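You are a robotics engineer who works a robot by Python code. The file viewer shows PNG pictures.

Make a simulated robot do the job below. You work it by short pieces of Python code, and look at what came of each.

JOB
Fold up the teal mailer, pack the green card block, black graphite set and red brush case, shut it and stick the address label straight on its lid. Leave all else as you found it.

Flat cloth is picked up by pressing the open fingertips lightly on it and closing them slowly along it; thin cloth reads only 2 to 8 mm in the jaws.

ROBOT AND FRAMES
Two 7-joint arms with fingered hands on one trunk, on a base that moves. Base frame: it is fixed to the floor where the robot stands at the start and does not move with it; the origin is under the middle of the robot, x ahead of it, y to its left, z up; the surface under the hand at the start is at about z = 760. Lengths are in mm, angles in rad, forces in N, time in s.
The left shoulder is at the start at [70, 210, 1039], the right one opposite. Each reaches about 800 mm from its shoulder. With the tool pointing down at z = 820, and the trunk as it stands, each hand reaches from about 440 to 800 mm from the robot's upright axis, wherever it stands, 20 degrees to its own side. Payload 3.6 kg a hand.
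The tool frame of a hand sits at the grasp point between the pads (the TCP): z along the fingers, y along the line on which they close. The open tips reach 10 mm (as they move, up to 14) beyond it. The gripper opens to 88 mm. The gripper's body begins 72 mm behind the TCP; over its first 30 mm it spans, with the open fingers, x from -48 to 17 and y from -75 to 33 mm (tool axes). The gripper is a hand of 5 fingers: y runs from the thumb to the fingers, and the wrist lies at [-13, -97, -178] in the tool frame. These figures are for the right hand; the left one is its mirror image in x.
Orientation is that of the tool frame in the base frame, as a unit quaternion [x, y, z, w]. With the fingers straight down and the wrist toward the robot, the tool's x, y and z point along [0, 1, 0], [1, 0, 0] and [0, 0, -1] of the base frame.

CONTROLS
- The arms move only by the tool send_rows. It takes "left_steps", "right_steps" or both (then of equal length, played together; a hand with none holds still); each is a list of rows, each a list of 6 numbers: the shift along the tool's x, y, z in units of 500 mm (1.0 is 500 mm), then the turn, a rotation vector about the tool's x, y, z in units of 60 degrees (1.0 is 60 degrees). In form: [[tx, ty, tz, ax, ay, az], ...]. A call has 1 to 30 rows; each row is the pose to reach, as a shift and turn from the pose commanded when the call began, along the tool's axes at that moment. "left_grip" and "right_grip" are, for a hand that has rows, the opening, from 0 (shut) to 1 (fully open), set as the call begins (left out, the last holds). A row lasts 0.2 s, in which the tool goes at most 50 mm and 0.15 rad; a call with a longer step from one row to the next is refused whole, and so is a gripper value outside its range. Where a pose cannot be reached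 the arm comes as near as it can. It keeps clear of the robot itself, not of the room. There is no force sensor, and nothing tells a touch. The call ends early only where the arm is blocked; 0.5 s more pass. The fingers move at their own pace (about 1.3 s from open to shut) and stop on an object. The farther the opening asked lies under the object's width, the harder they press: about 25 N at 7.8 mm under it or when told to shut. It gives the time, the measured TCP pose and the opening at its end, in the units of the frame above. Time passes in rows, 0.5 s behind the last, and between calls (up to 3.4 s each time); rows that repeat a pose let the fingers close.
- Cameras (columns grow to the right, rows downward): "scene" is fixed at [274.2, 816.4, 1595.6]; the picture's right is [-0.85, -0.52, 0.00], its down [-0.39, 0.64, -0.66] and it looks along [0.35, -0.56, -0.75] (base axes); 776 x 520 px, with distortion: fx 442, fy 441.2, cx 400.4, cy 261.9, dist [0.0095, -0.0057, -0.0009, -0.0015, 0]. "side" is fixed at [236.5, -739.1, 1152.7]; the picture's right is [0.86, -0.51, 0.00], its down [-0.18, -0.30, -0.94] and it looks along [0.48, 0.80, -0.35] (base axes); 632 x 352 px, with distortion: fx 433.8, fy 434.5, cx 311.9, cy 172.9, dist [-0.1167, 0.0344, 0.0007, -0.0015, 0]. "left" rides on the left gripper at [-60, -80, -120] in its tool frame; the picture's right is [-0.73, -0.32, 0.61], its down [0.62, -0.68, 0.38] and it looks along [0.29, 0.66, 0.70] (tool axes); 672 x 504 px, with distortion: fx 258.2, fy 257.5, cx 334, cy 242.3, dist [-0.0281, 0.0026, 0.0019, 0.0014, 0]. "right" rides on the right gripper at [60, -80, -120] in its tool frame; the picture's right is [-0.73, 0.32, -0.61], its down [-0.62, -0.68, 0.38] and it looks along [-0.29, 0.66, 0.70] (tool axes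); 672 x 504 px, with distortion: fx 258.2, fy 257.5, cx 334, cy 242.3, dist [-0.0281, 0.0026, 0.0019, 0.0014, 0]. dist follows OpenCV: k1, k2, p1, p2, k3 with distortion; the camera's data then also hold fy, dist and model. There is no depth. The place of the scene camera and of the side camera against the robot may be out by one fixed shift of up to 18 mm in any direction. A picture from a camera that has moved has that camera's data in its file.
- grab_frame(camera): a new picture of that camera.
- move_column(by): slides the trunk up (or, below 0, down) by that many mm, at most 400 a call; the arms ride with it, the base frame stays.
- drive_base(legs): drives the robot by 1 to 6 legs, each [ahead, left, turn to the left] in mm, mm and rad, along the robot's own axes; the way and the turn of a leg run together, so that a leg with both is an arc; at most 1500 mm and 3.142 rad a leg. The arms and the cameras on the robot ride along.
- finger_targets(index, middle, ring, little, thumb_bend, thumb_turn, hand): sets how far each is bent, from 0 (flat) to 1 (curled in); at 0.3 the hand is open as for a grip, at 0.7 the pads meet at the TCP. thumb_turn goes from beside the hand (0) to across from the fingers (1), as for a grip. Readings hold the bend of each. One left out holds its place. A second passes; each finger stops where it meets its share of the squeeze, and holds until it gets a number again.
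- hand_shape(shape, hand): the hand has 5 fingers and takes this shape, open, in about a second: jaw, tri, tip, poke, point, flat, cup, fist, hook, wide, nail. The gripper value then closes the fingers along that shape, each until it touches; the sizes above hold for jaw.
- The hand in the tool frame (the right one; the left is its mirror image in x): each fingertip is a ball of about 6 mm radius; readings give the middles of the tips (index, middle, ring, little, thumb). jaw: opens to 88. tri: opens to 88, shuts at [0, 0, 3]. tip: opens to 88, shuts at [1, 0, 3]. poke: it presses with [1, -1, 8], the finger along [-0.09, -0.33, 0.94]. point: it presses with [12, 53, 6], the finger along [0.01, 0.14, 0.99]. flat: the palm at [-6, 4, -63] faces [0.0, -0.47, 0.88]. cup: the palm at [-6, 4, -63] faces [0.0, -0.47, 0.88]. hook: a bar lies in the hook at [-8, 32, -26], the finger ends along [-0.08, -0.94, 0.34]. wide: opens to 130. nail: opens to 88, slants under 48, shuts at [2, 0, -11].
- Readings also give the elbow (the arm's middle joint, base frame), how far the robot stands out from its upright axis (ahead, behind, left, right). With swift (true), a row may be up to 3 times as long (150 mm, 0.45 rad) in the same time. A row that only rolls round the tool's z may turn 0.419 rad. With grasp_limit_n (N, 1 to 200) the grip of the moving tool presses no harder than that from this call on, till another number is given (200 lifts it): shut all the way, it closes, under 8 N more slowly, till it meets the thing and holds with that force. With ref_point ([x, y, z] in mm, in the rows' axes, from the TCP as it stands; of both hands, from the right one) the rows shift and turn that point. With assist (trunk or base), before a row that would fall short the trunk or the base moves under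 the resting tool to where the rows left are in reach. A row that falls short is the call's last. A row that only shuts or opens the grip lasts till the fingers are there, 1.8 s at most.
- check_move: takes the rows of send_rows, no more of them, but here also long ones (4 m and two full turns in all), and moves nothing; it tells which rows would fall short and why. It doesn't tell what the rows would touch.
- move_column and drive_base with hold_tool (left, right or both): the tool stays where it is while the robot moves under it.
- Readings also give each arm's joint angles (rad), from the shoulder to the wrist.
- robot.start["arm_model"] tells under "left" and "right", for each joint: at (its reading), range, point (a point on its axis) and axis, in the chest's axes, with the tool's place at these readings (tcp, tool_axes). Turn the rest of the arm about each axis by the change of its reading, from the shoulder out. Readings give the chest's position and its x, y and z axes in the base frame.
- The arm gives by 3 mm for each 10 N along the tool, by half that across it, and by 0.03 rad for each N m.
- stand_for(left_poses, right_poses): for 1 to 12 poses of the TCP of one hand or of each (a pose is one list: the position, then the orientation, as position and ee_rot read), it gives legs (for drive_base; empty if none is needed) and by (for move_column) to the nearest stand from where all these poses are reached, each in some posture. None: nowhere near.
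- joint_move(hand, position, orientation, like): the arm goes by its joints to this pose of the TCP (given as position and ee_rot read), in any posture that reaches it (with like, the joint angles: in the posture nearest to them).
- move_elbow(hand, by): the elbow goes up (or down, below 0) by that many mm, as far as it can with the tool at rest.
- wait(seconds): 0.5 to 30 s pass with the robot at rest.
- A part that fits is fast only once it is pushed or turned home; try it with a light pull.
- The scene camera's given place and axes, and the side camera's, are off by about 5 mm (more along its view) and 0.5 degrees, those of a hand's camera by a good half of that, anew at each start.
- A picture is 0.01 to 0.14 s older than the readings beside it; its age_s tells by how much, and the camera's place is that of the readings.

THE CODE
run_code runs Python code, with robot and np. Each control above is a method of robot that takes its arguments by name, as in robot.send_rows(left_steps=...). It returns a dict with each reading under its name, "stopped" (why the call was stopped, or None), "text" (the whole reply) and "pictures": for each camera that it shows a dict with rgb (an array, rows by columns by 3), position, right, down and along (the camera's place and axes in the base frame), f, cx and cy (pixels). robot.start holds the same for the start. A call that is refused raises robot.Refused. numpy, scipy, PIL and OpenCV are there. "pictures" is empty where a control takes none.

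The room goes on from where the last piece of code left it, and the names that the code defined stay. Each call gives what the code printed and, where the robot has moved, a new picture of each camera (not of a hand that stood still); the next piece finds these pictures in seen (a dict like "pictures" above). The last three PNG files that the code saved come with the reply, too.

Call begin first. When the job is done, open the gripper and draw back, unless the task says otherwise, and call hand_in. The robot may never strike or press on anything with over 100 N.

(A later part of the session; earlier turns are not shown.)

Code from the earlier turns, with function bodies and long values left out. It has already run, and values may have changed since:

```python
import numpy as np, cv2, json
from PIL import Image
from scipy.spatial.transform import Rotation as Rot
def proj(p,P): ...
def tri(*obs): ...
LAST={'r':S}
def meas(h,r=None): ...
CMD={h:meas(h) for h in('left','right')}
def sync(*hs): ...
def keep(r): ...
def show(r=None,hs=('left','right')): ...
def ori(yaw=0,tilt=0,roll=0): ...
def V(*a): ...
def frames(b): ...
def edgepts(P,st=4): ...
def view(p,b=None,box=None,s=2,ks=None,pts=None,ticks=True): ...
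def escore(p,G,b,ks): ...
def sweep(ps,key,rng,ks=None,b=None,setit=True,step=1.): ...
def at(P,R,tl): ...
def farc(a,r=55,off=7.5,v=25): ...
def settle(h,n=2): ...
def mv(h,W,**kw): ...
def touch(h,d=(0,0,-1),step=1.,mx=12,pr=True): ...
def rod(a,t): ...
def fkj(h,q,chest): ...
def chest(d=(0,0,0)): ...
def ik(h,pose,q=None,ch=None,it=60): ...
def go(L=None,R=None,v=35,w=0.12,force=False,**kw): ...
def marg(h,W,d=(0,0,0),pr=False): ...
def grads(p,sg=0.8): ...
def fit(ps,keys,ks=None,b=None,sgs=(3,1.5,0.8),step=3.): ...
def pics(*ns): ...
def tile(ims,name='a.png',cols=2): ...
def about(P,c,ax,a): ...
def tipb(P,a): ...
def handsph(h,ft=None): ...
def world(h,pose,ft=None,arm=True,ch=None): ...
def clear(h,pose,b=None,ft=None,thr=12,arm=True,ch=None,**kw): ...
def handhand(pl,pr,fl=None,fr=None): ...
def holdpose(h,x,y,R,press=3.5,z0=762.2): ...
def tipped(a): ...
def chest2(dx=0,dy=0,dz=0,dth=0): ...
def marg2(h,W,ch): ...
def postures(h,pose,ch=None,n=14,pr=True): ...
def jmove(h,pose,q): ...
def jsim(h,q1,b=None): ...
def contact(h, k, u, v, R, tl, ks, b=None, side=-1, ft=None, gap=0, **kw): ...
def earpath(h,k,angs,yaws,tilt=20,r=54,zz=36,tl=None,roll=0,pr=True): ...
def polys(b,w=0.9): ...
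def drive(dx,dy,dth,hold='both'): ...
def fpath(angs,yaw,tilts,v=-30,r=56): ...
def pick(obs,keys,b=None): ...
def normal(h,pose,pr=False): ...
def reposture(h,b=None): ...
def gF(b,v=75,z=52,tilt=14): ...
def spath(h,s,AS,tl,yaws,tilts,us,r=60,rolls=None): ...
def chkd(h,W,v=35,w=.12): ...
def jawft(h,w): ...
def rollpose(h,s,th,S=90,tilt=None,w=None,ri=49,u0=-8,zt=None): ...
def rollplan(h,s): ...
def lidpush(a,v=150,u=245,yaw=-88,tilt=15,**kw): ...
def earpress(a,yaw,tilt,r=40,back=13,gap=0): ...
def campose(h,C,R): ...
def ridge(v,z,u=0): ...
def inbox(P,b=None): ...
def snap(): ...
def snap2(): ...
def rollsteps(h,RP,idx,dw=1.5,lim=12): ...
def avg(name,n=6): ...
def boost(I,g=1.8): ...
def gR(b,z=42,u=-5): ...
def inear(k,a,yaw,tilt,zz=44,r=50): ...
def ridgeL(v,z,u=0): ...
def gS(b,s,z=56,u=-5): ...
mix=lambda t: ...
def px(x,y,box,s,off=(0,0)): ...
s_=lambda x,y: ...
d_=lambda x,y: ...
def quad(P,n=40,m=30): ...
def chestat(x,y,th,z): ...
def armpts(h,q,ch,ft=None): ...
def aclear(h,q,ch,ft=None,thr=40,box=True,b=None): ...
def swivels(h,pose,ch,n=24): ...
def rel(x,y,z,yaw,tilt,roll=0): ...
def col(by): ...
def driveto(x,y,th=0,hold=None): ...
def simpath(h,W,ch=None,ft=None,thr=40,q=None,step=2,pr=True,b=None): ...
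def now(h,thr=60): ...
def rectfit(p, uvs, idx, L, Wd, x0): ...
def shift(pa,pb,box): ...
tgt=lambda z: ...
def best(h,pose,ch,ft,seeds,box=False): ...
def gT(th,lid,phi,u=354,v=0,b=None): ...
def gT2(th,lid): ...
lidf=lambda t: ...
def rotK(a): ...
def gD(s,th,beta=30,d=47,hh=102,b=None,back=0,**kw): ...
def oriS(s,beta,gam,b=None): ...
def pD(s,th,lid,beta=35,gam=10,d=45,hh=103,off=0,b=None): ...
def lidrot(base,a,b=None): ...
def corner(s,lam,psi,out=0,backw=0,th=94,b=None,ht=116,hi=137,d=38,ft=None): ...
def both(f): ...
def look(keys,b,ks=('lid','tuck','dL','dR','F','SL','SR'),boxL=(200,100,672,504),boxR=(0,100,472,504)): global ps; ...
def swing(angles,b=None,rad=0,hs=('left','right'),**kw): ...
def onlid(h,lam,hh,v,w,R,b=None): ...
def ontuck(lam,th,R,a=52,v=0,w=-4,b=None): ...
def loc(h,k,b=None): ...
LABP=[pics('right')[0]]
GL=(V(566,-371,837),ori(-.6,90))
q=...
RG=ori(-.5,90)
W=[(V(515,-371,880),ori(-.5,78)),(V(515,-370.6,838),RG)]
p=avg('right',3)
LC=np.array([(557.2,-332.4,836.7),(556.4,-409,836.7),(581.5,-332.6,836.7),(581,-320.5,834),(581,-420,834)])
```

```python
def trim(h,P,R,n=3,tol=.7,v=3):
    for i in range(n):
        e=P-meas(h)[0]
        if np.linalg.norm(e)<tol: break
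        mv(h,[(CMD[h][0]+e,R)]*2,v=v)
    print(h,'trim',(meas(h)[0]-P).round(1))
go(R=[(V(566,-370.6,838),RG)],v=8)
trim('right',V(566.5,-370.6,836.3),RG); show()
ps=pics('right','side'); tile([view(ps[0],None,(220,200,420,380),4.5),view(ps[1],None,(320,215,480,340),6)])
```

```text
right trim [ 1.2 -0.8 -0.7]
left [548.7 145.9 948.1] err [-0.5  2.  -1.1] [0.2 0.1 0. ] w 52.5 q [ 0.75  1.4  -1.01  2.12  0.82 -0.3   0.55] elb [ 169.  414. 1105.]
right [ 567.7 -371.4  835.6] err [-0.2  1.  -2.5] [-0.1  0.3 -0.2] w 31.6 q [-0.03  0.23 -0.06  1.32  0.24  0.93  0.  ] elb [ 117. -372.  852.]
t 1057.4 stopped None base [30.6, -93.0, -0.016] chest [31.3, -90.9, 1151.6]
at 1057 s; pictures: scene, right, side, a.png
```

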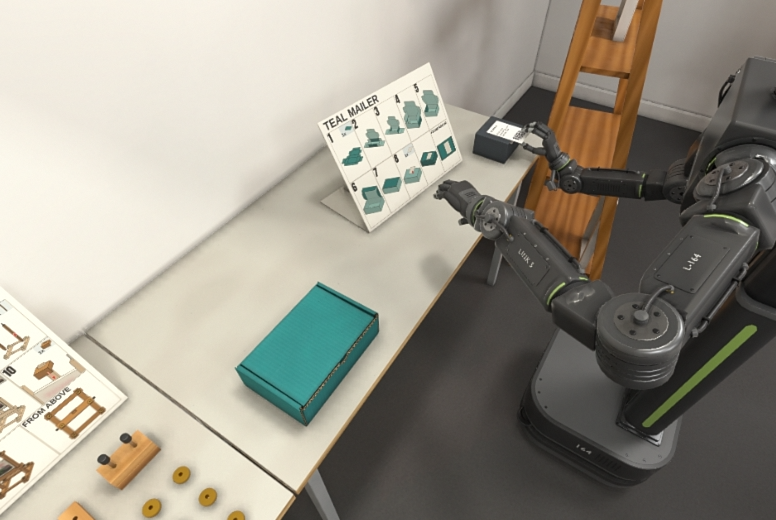

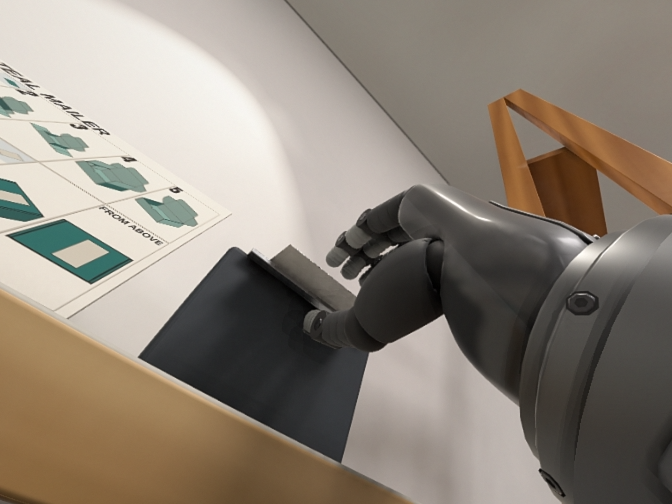

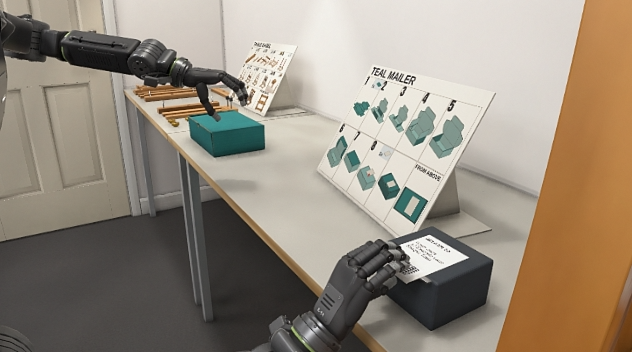

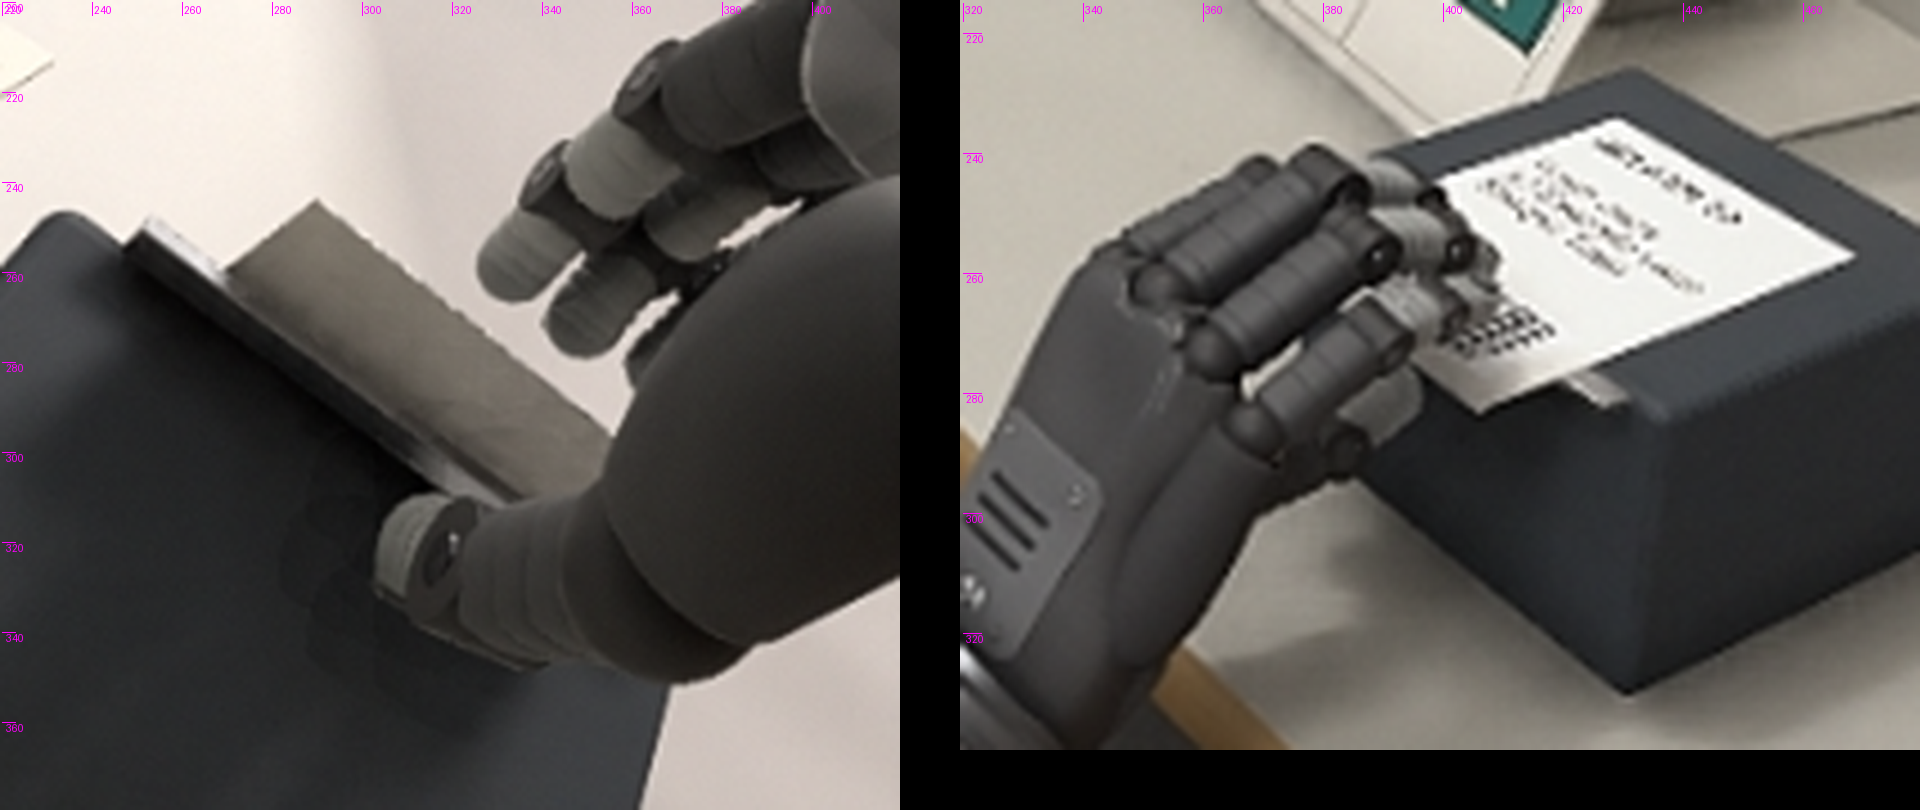

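```python
P,R=CMD['right']
go(R=[(P+V(-.7,0,.5),R)]*10,rg=0,lim=7); show(); print(LAST['r']['right_fingertips'])
ps=pics('right','side'); tile([view(ps[0],None,(220,200,420,380),4.5),view(ps[1],None,(320,215,500,340),5.5)])
```

```text
left [548.4 146.1 948.2] err [-0.8  2.2 -1. ] [ 0.   0.2 -0. ] w 52.5 q [ 0.75  1.4  -1.01  2.12  0.83 -0.3   0.55] elb [ 169.  414. 1105.]
right [ 565.5 -372.4  837.1] err [-1.7  0.  -1.5] [-0.3  0.3 -0.2] w 0.4 q [-0.03  0.23 -0.06  1.32  0.24  0.93  0.  ] elb [ 113. -374.  852.]
t 1060.6 stopped None base [30.6, -93.0, -0.016] chest [30.7, -90.6, 1151.6]
[[5.1, 1.0, 2.2], [-8.8, 2.9, 2.9], [-23.1, 2.2, 0.8], [-36.1, 1.4, -9.6], [0.9, -7.7, 2.5]]
at 1061 s; pictures: scene, right, side, a.png
```

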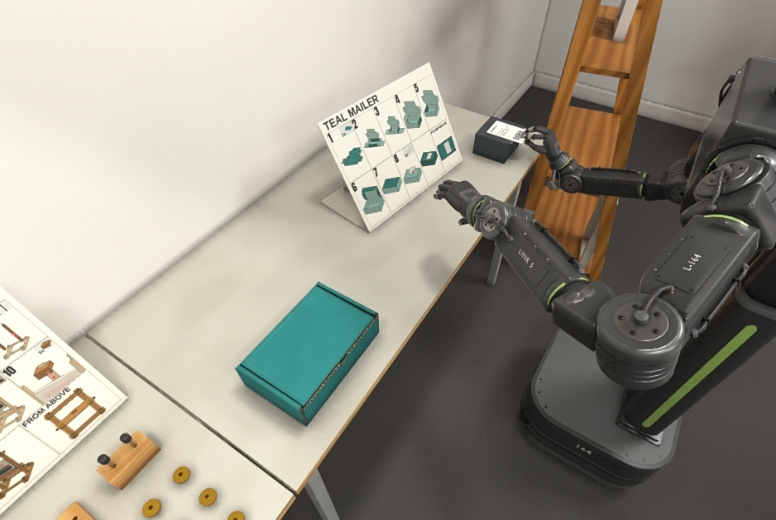

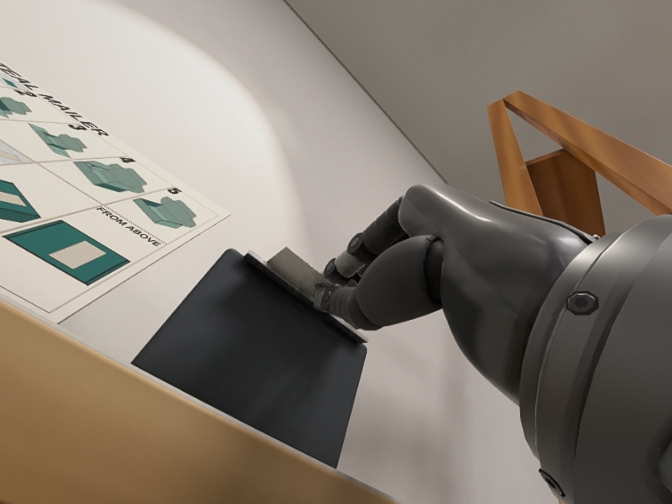

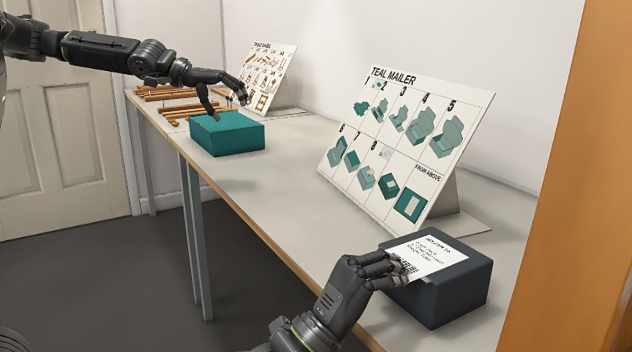

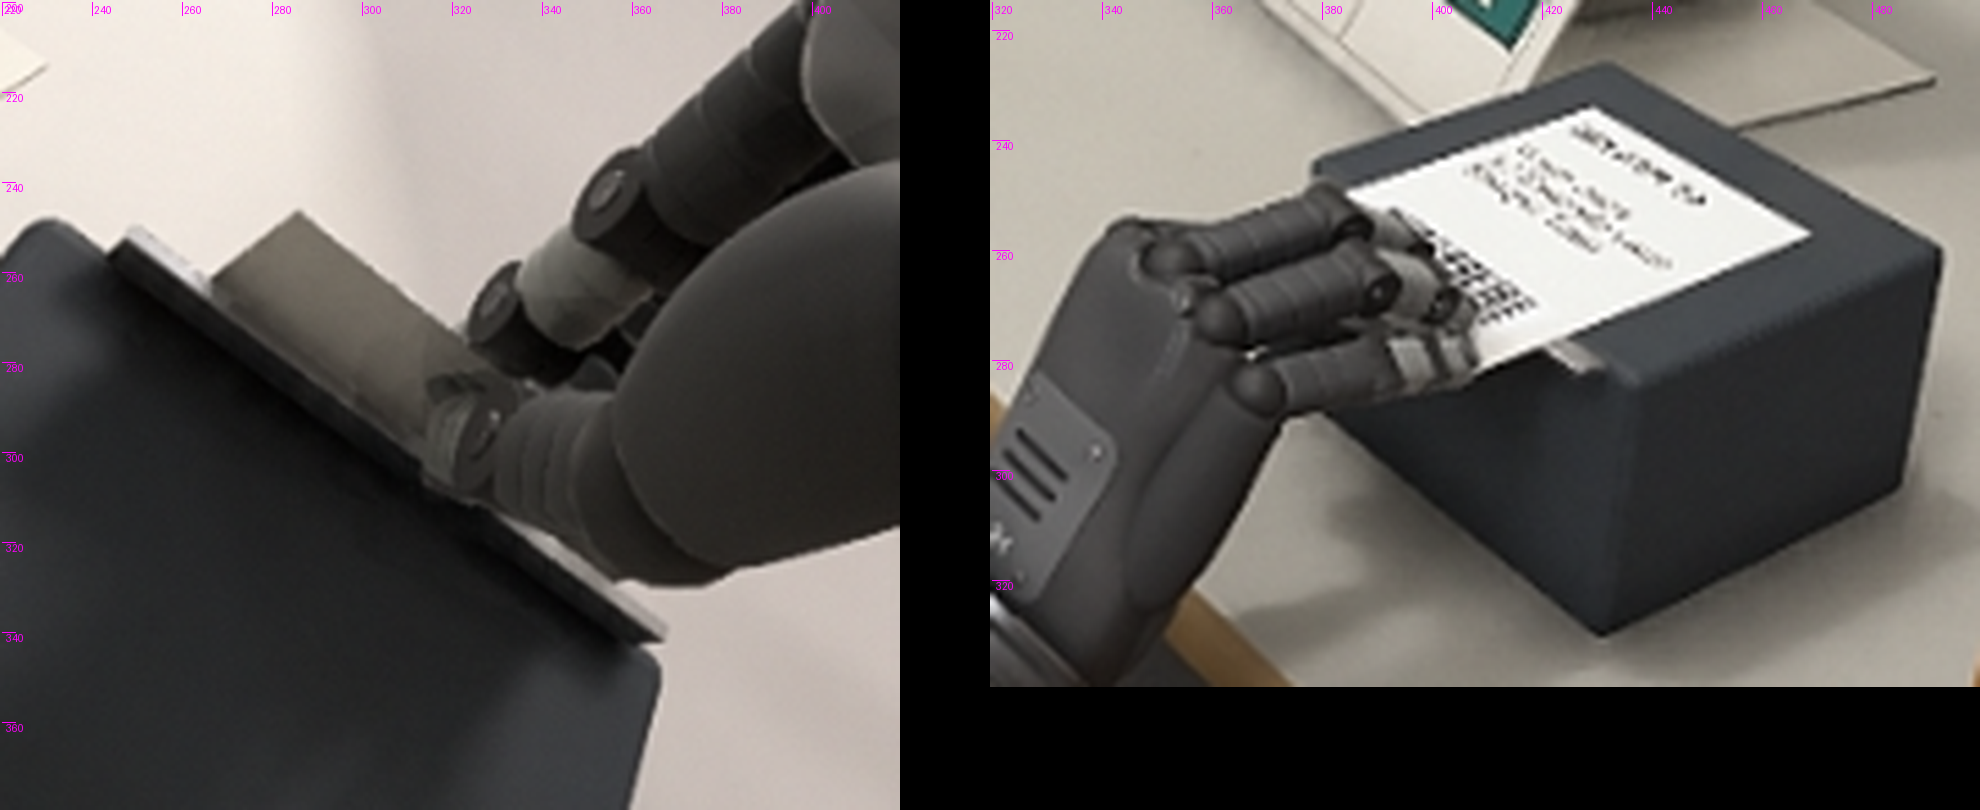

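```python
P,R=CMD['right']
go(R=[(P+V(-12,0,2.5),R)],v=2.5,lim=10,rg=0); show(); print(LAST['r']['right_fingertips'])
ps=pics('right','side'); tile([view(ps[0],None,(220,200,420,380),4.5),view(ps[1],None,(320,215,500,340),5.5)])
```

```text
left [548.6 145.8 948.2] err [-0.6  1.9 -1. ] [ 0.   0.2 -0. ] w 52.5 q [ 0.75  1.4  -1.01  2.12  0.83 -0.3   0.55] elb [ 169.  414. 1105.]
right [ 553.3 -371.2  839.4] err [-1.9  1.2 -1.7] [-0.2  0.4 -0.2] w 0.4 q [-0.08  0.23 -0.05  1.37  0.24  0.92 -0.  ] elb [ 102. -370.  852.]
t 1062.2 stopped None base [30.5, -93.0, -0.016] chest [30.9, -90.9, 1151.6]
[[6.1, 2.3, 2.9], [-9.9, 2.0, 1.7], [-23.5, 1.6, 0.4], [-36.9, 0.0, -11.0], [0.4, -6.0, 2.3]]
at 1062 s; pictures: scene, right, side, a.png
```

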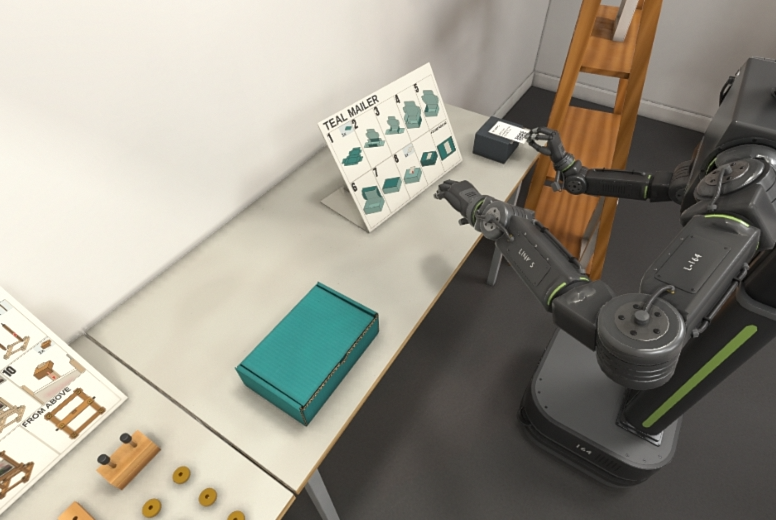

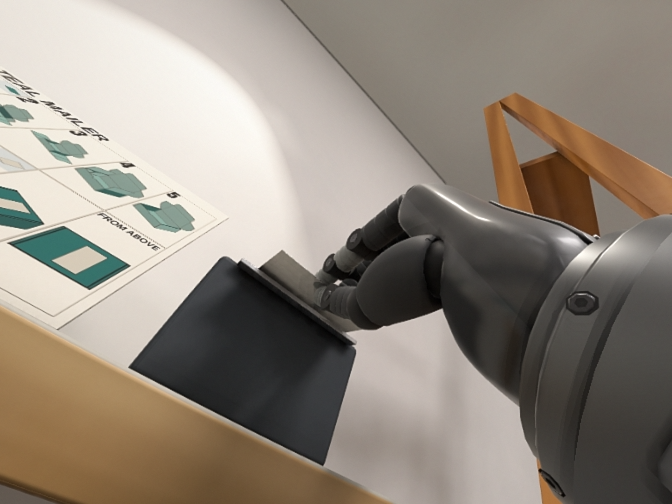

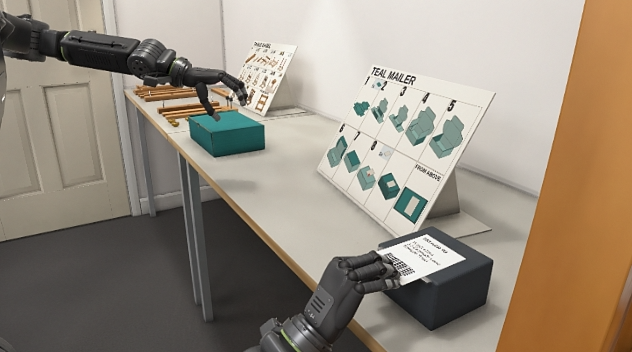

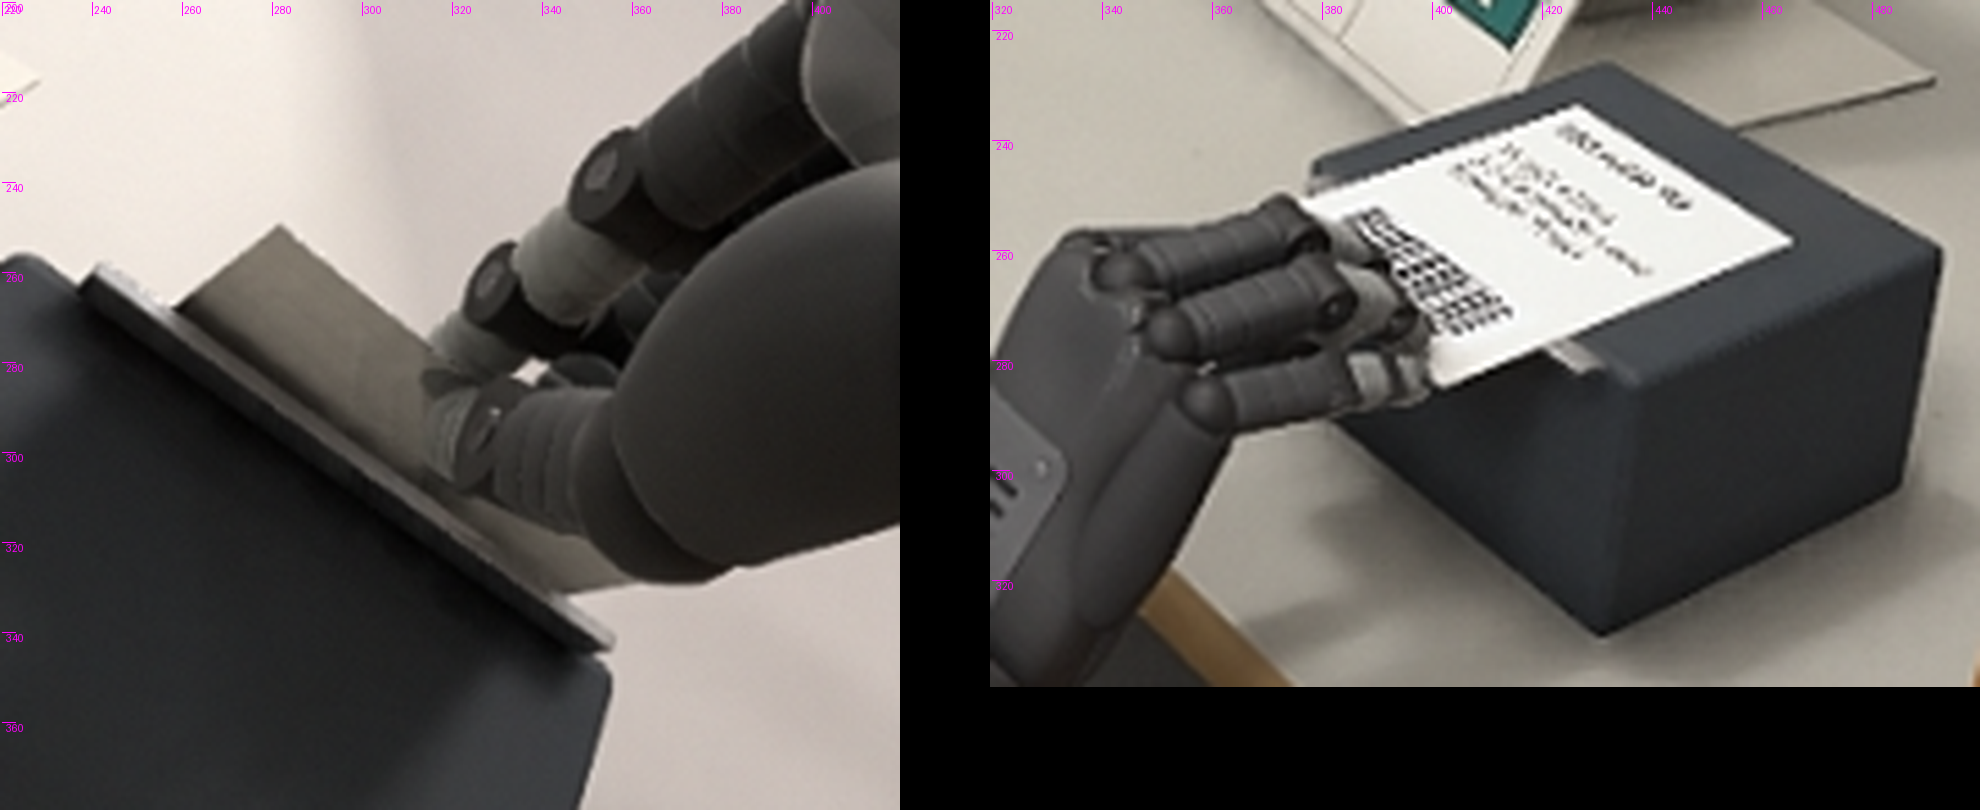

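```python
P,R=CMD['right']
go(R=[(P+V(-3,0,15),R)],v=3); show(); print(LAST['r']['right_fingertips'])
ps=pics('right','side','left','scene'); tile([view(ps[0],None,(220,200,420,380),4.5),view(ps[1],None,(320,205,500,330),5.5)])
view(ps[2],None,(500,0,672,150),6).save('b.png')
```

```text
left [548.7 145.9 948.2] err [-0.5  2.  -1. ] [0.1 0.1 0. ] w 52.5 q [ 0.75  1.4  -1.01  2.12  0.83 -0.3   0.55] elb [ 169.  414. 1105.]
right [ 552.4 -371.8  854.7] err [ 0.2  0.6 -1.4] [-0.1  0.5 -0.1] w 0.4 q [-0.1   0.24 -0.04  1.45  0.25  0.87 -0.01] elb [  92. -374.  851.]
t 1063.9 stopped None base [30.7, -93.0, -0.016] chest [31.2, -90.9, 1151.6]
[[6.1, 2.3, 2.9], [-9.2, 2.4, 2.3], [-22.4, 0.9, 0.5], [-36.9, 0.0, -11.0], [0.4, -6.0, 2.3]]
at 1064 s; pictures: scene, right, side, a.png, b.png
```

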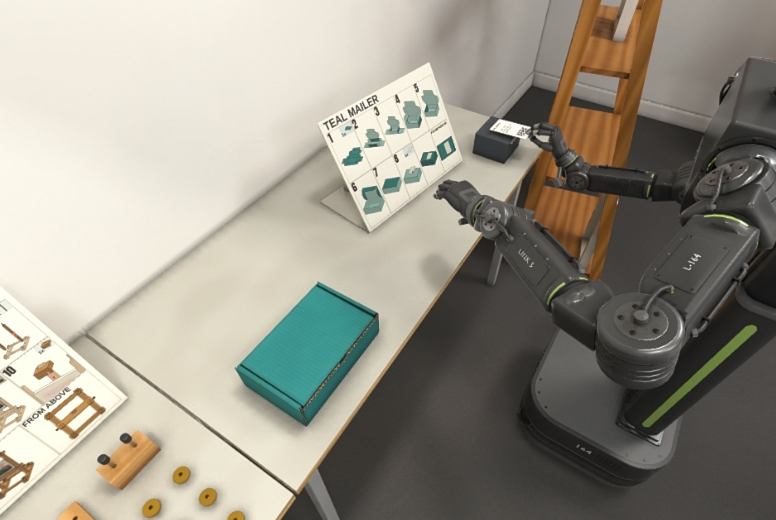

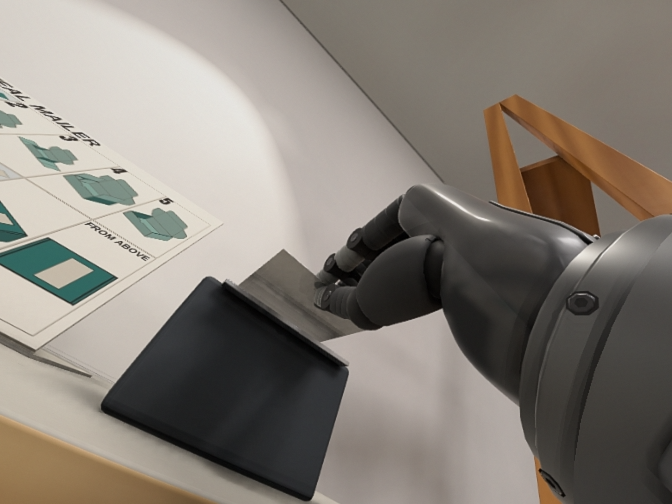

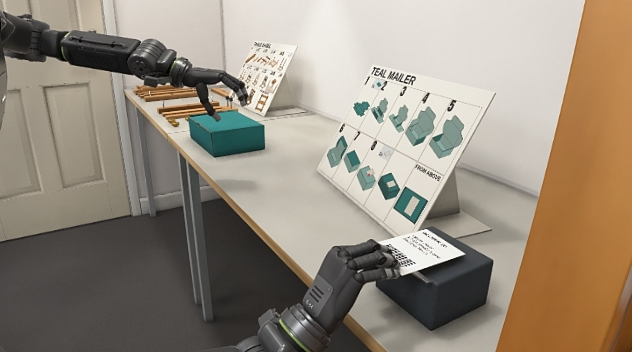

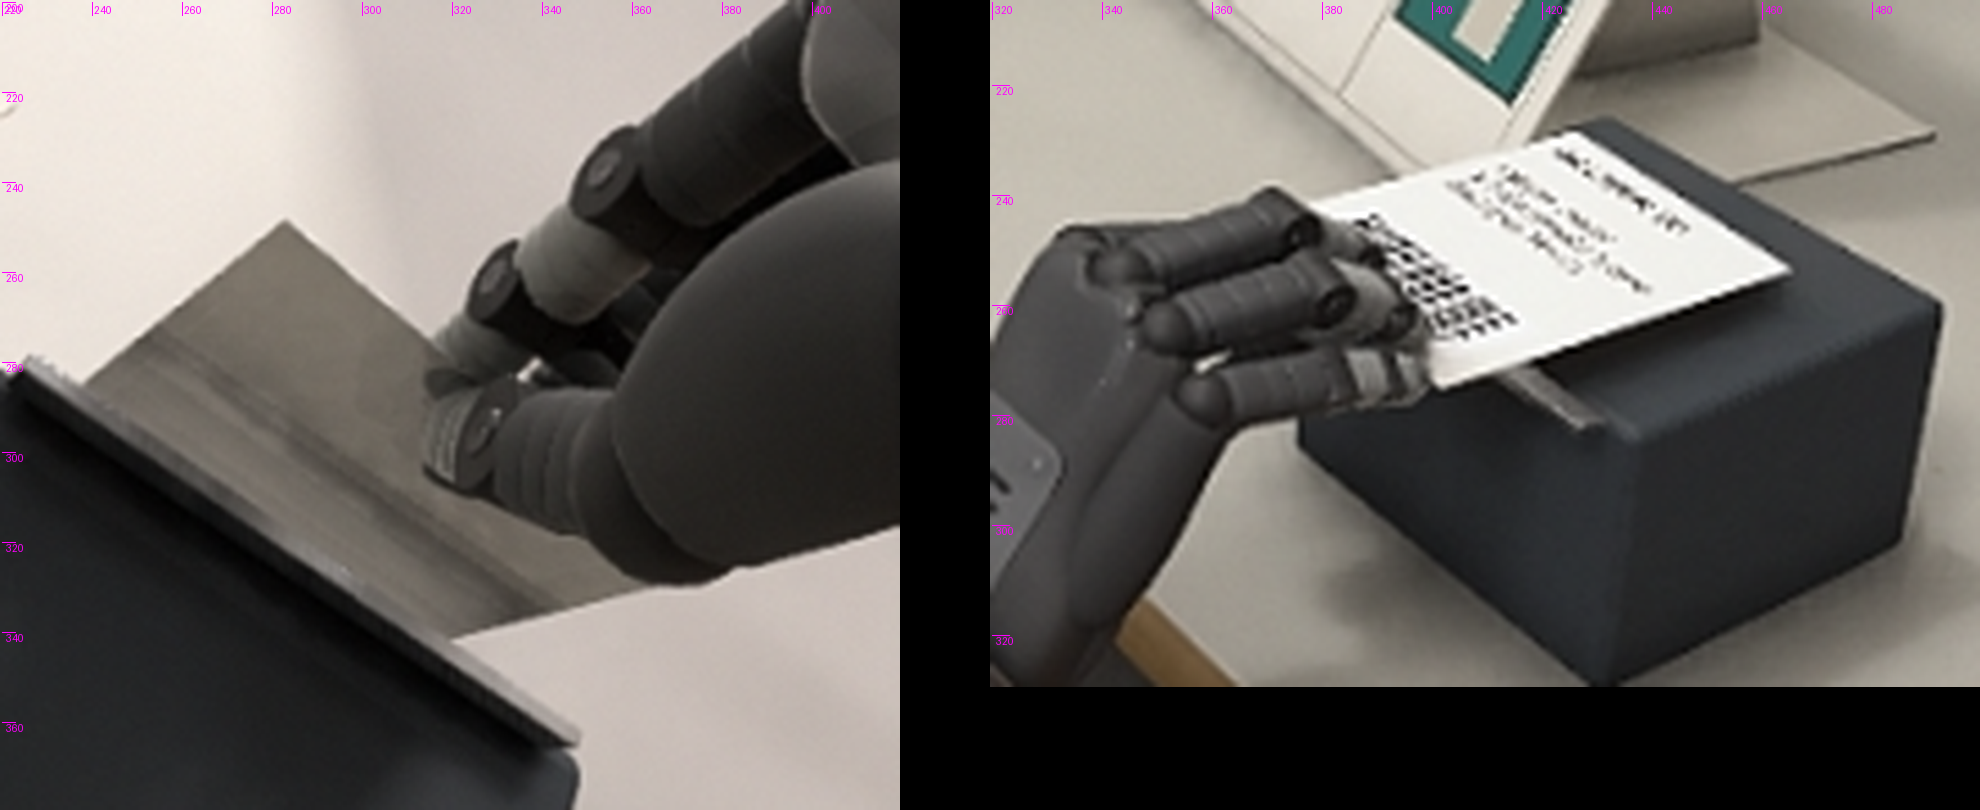

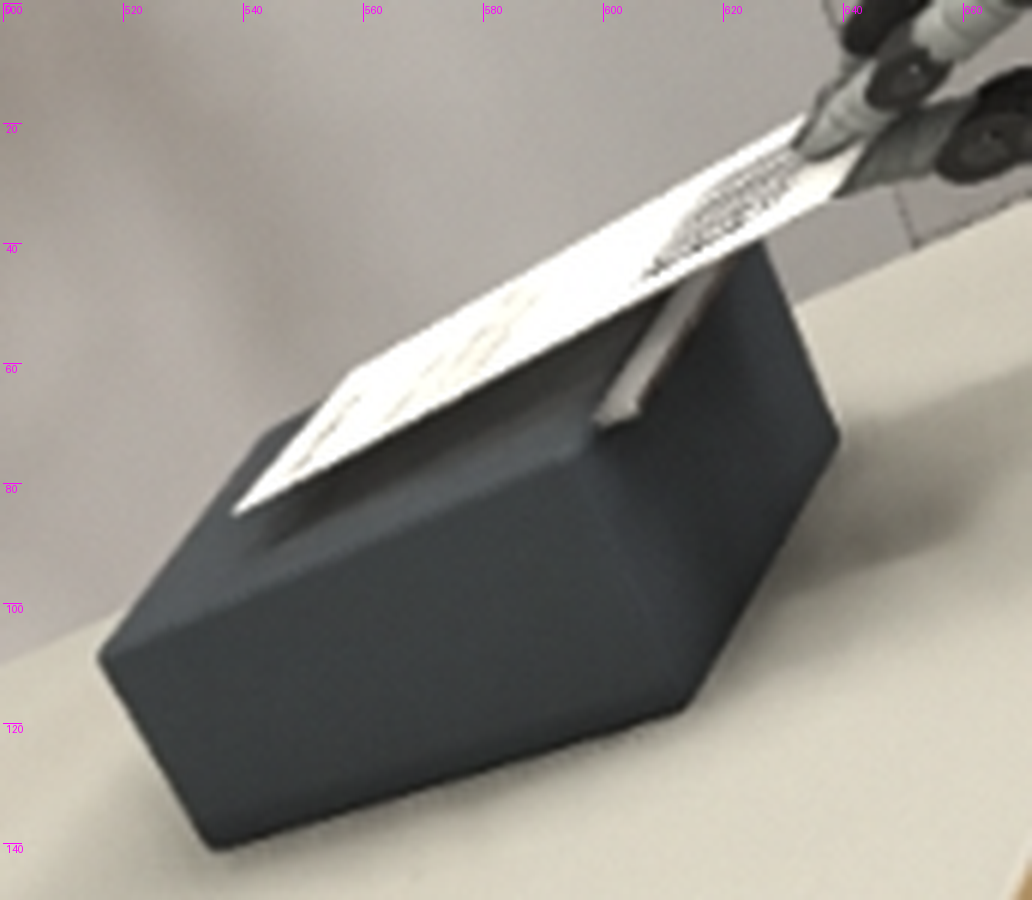

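```python
P,R=CMD['right']
go(R=[(P+V(-5,0,40),R)],v=6)
a=pics('right','side'); keep(robot.wait(seconds=6)); c=pics('right','side')
tile([view(a[0],None,(200,220,400,380),4.5),view(c[0],None,(200,220,400,380),4.5)])
Image.fromarray(np.hstack([np.array(view(x[1],None,(320,180,500,300),5)) for x in (a,c)])).save('b.png')
```

```text
at 1072 s; pictures: scene, right, side, a.png, b.png
```

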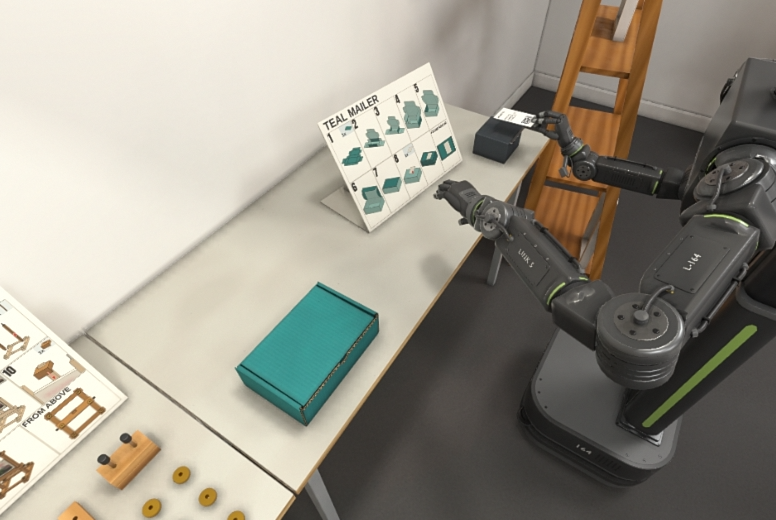

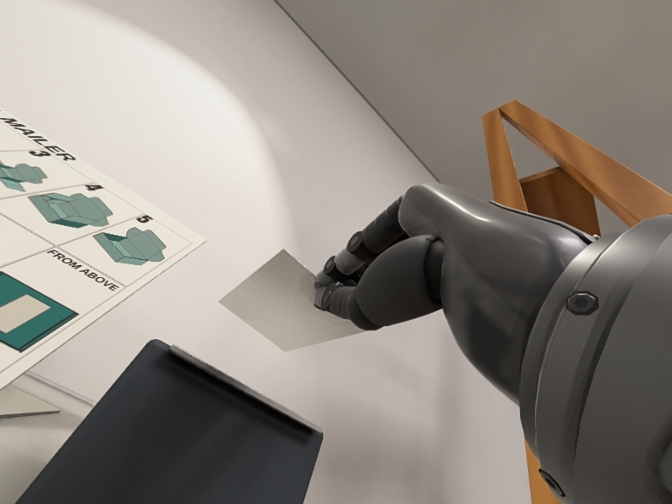

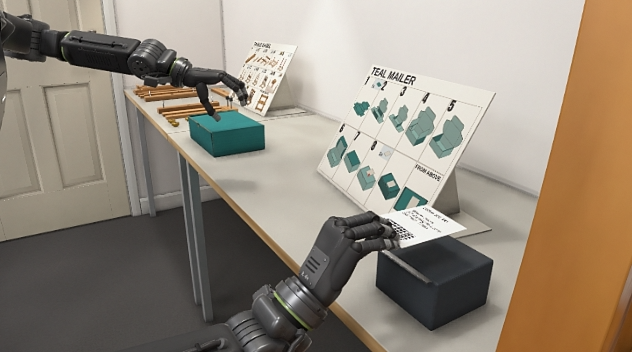

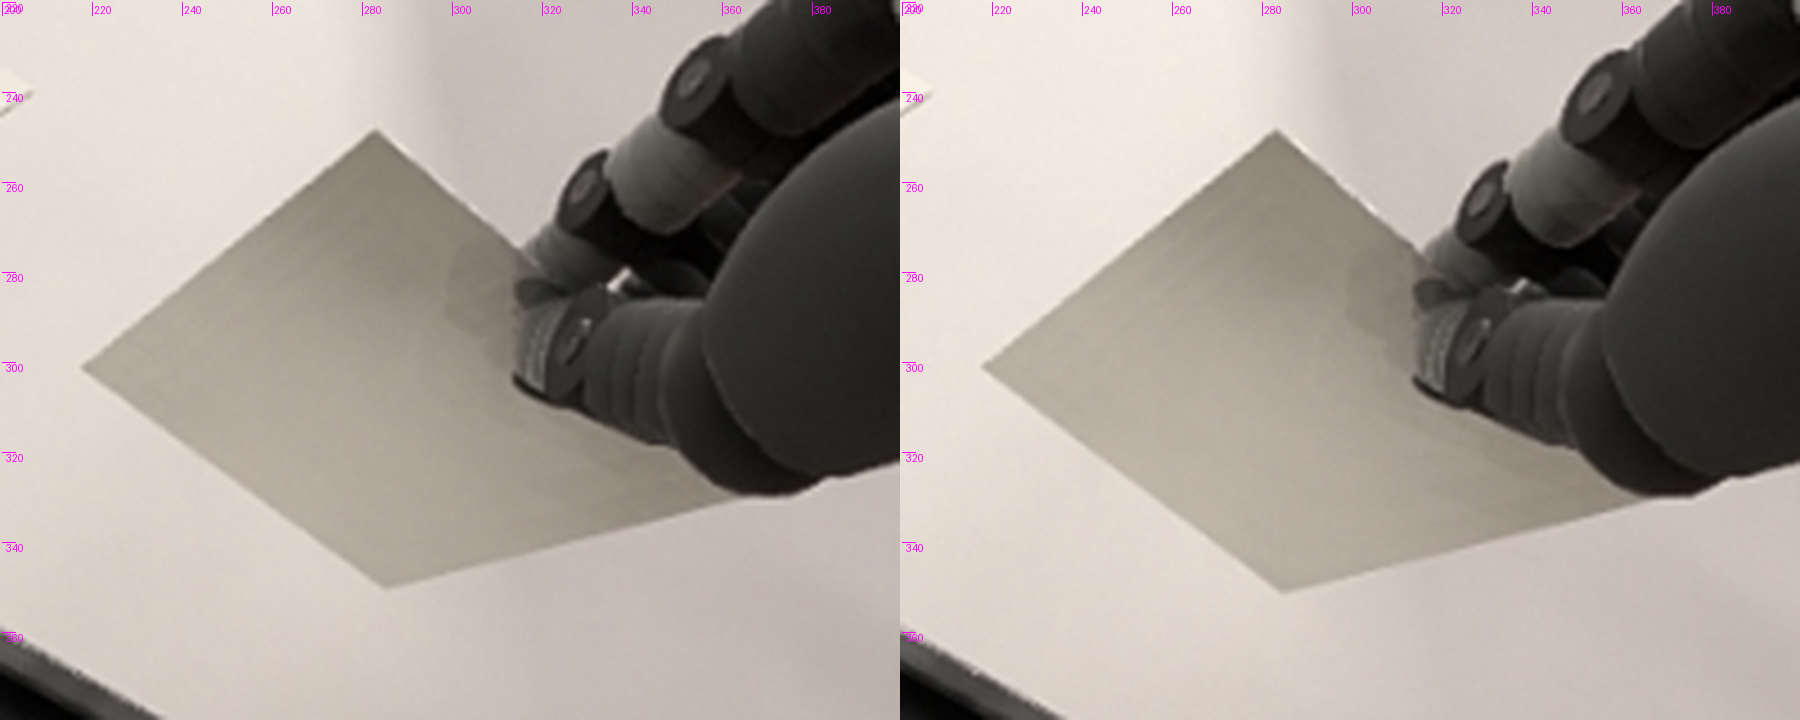

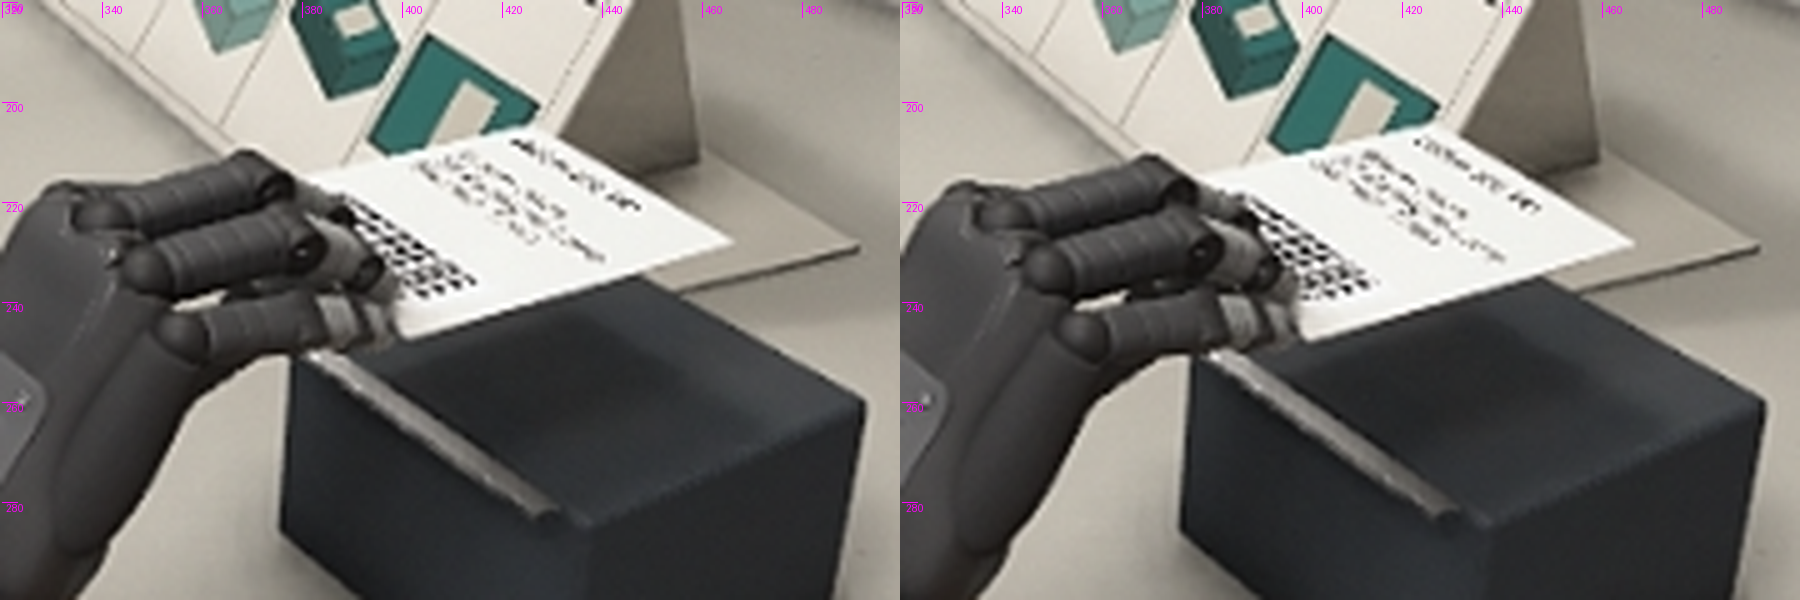

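```python
from scipy.optimize import least_squares
LL,LW=114.8,76.5
LCN=np.array([(0,LW/2,0),(LL,LW/2,0),(LL,-LW/2,0),(0,-LW/2,0)],float)  # nearL, farL, farR, nearR ; x along label, y left, z up
def labfit(obs,x0):
    def f(x):
        W=x[:3]+Rot.from_euler('ZYX',x[3:],degrees=True).apply(LCN)
        return np.concatenate([(proj(p,W[i])-np.array(uv))*w for p,i,uv,w in obs])
    r=least_squares(f,x0); print('label near-edge centre',r.x[:3].round(1),'yaw,pitch(down+),roll',r.x[3:].round(1),'res',np.abs(r.fun).max().round(2)); return r.x
obs=[(c[0],0,(283.2,248.0),1),(c[0],1,(217.5,300.7),1),(c[0],2,(284.7,350.8),1),(c[1],1,(426.5,204),.4),(c[1],2,(466,227.8),.4),(c[1],3,(401.5,247.5),.4)]
x=labfit(obs,[543,-371,893,0,4,3]); x1=labfit(obs[:3],x)
P,R=meas('right')[:2]; print(P)
def inhand(x):
    P,R=meas('right')[:2]; return R.inv().apply(x[:3]-P), R.inv()*Rot.from_euler('ZYX',x[3:],degrees=True)
LH=inhand(x); print(LH[0].round(1))
```

```text
label near-edge centre [ 545.3 -371.4  893.7] yaw,pitch(down+),roll [-0.5  3.2  3.7] res 0.64
label near-edge centre [ 543.7 -371.   892.7] yaw,pitch(down+),roll [-0.4  3.   3.5] res 0.0
[ 545.5 -372.   894.4]
[ 0.6 -0.7 -0.2]
at 1072 s; pictures: none, as the robot has not moved
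```

```python
P,R=CMD['right']
go(R=[(P+V(5,0,15),R)],v=6)
driveto(60,150,0); a=pics('right')[0]
driveto(100,595,0); c=pics('right')[0]; show()
tile([view(a,None,(200,220,400,380),4.5),view(c,None,(200,220,400,380),4.5)])
```

```text
drive [64.6, 144.7, -0.01] None {'left': array([ 29., 245.,  -1.]), 'right': array([ 31., 244.,  -2.])}
stands out: [564.0, 267.0, 579.0, 340.0]
drive [94.9, 600.9, 0.005] None {'left': array([ 29., 459.,   1.]), 'right': array([ 38., 459.,   2.])}
stands out: [564.0, 267.0, 579.0, 340.0]
left [607.2 847.3 948.9] err [0. 0. 0.] [0. 0. 0.] w 52.5 q [ 0.75  1.4  -1.01  2.12  0.83 -0.3   0.55] elb [ 223. 1106. 1106.]
right [621.  330.6 910.2] err [0. 0. 0.] [0. 0. 0.] w 0.4 q [-0.15  0.25  0.    1.69  0.27  0.68 -0.03] elb [153. 313. 853.]
t 1078.3 stopped None base [94.9, 600.9, 0.005] chest [97.9, 602.1, 1151.0]
at 1078 s; pictures: scene, right, left, side, a.png
```

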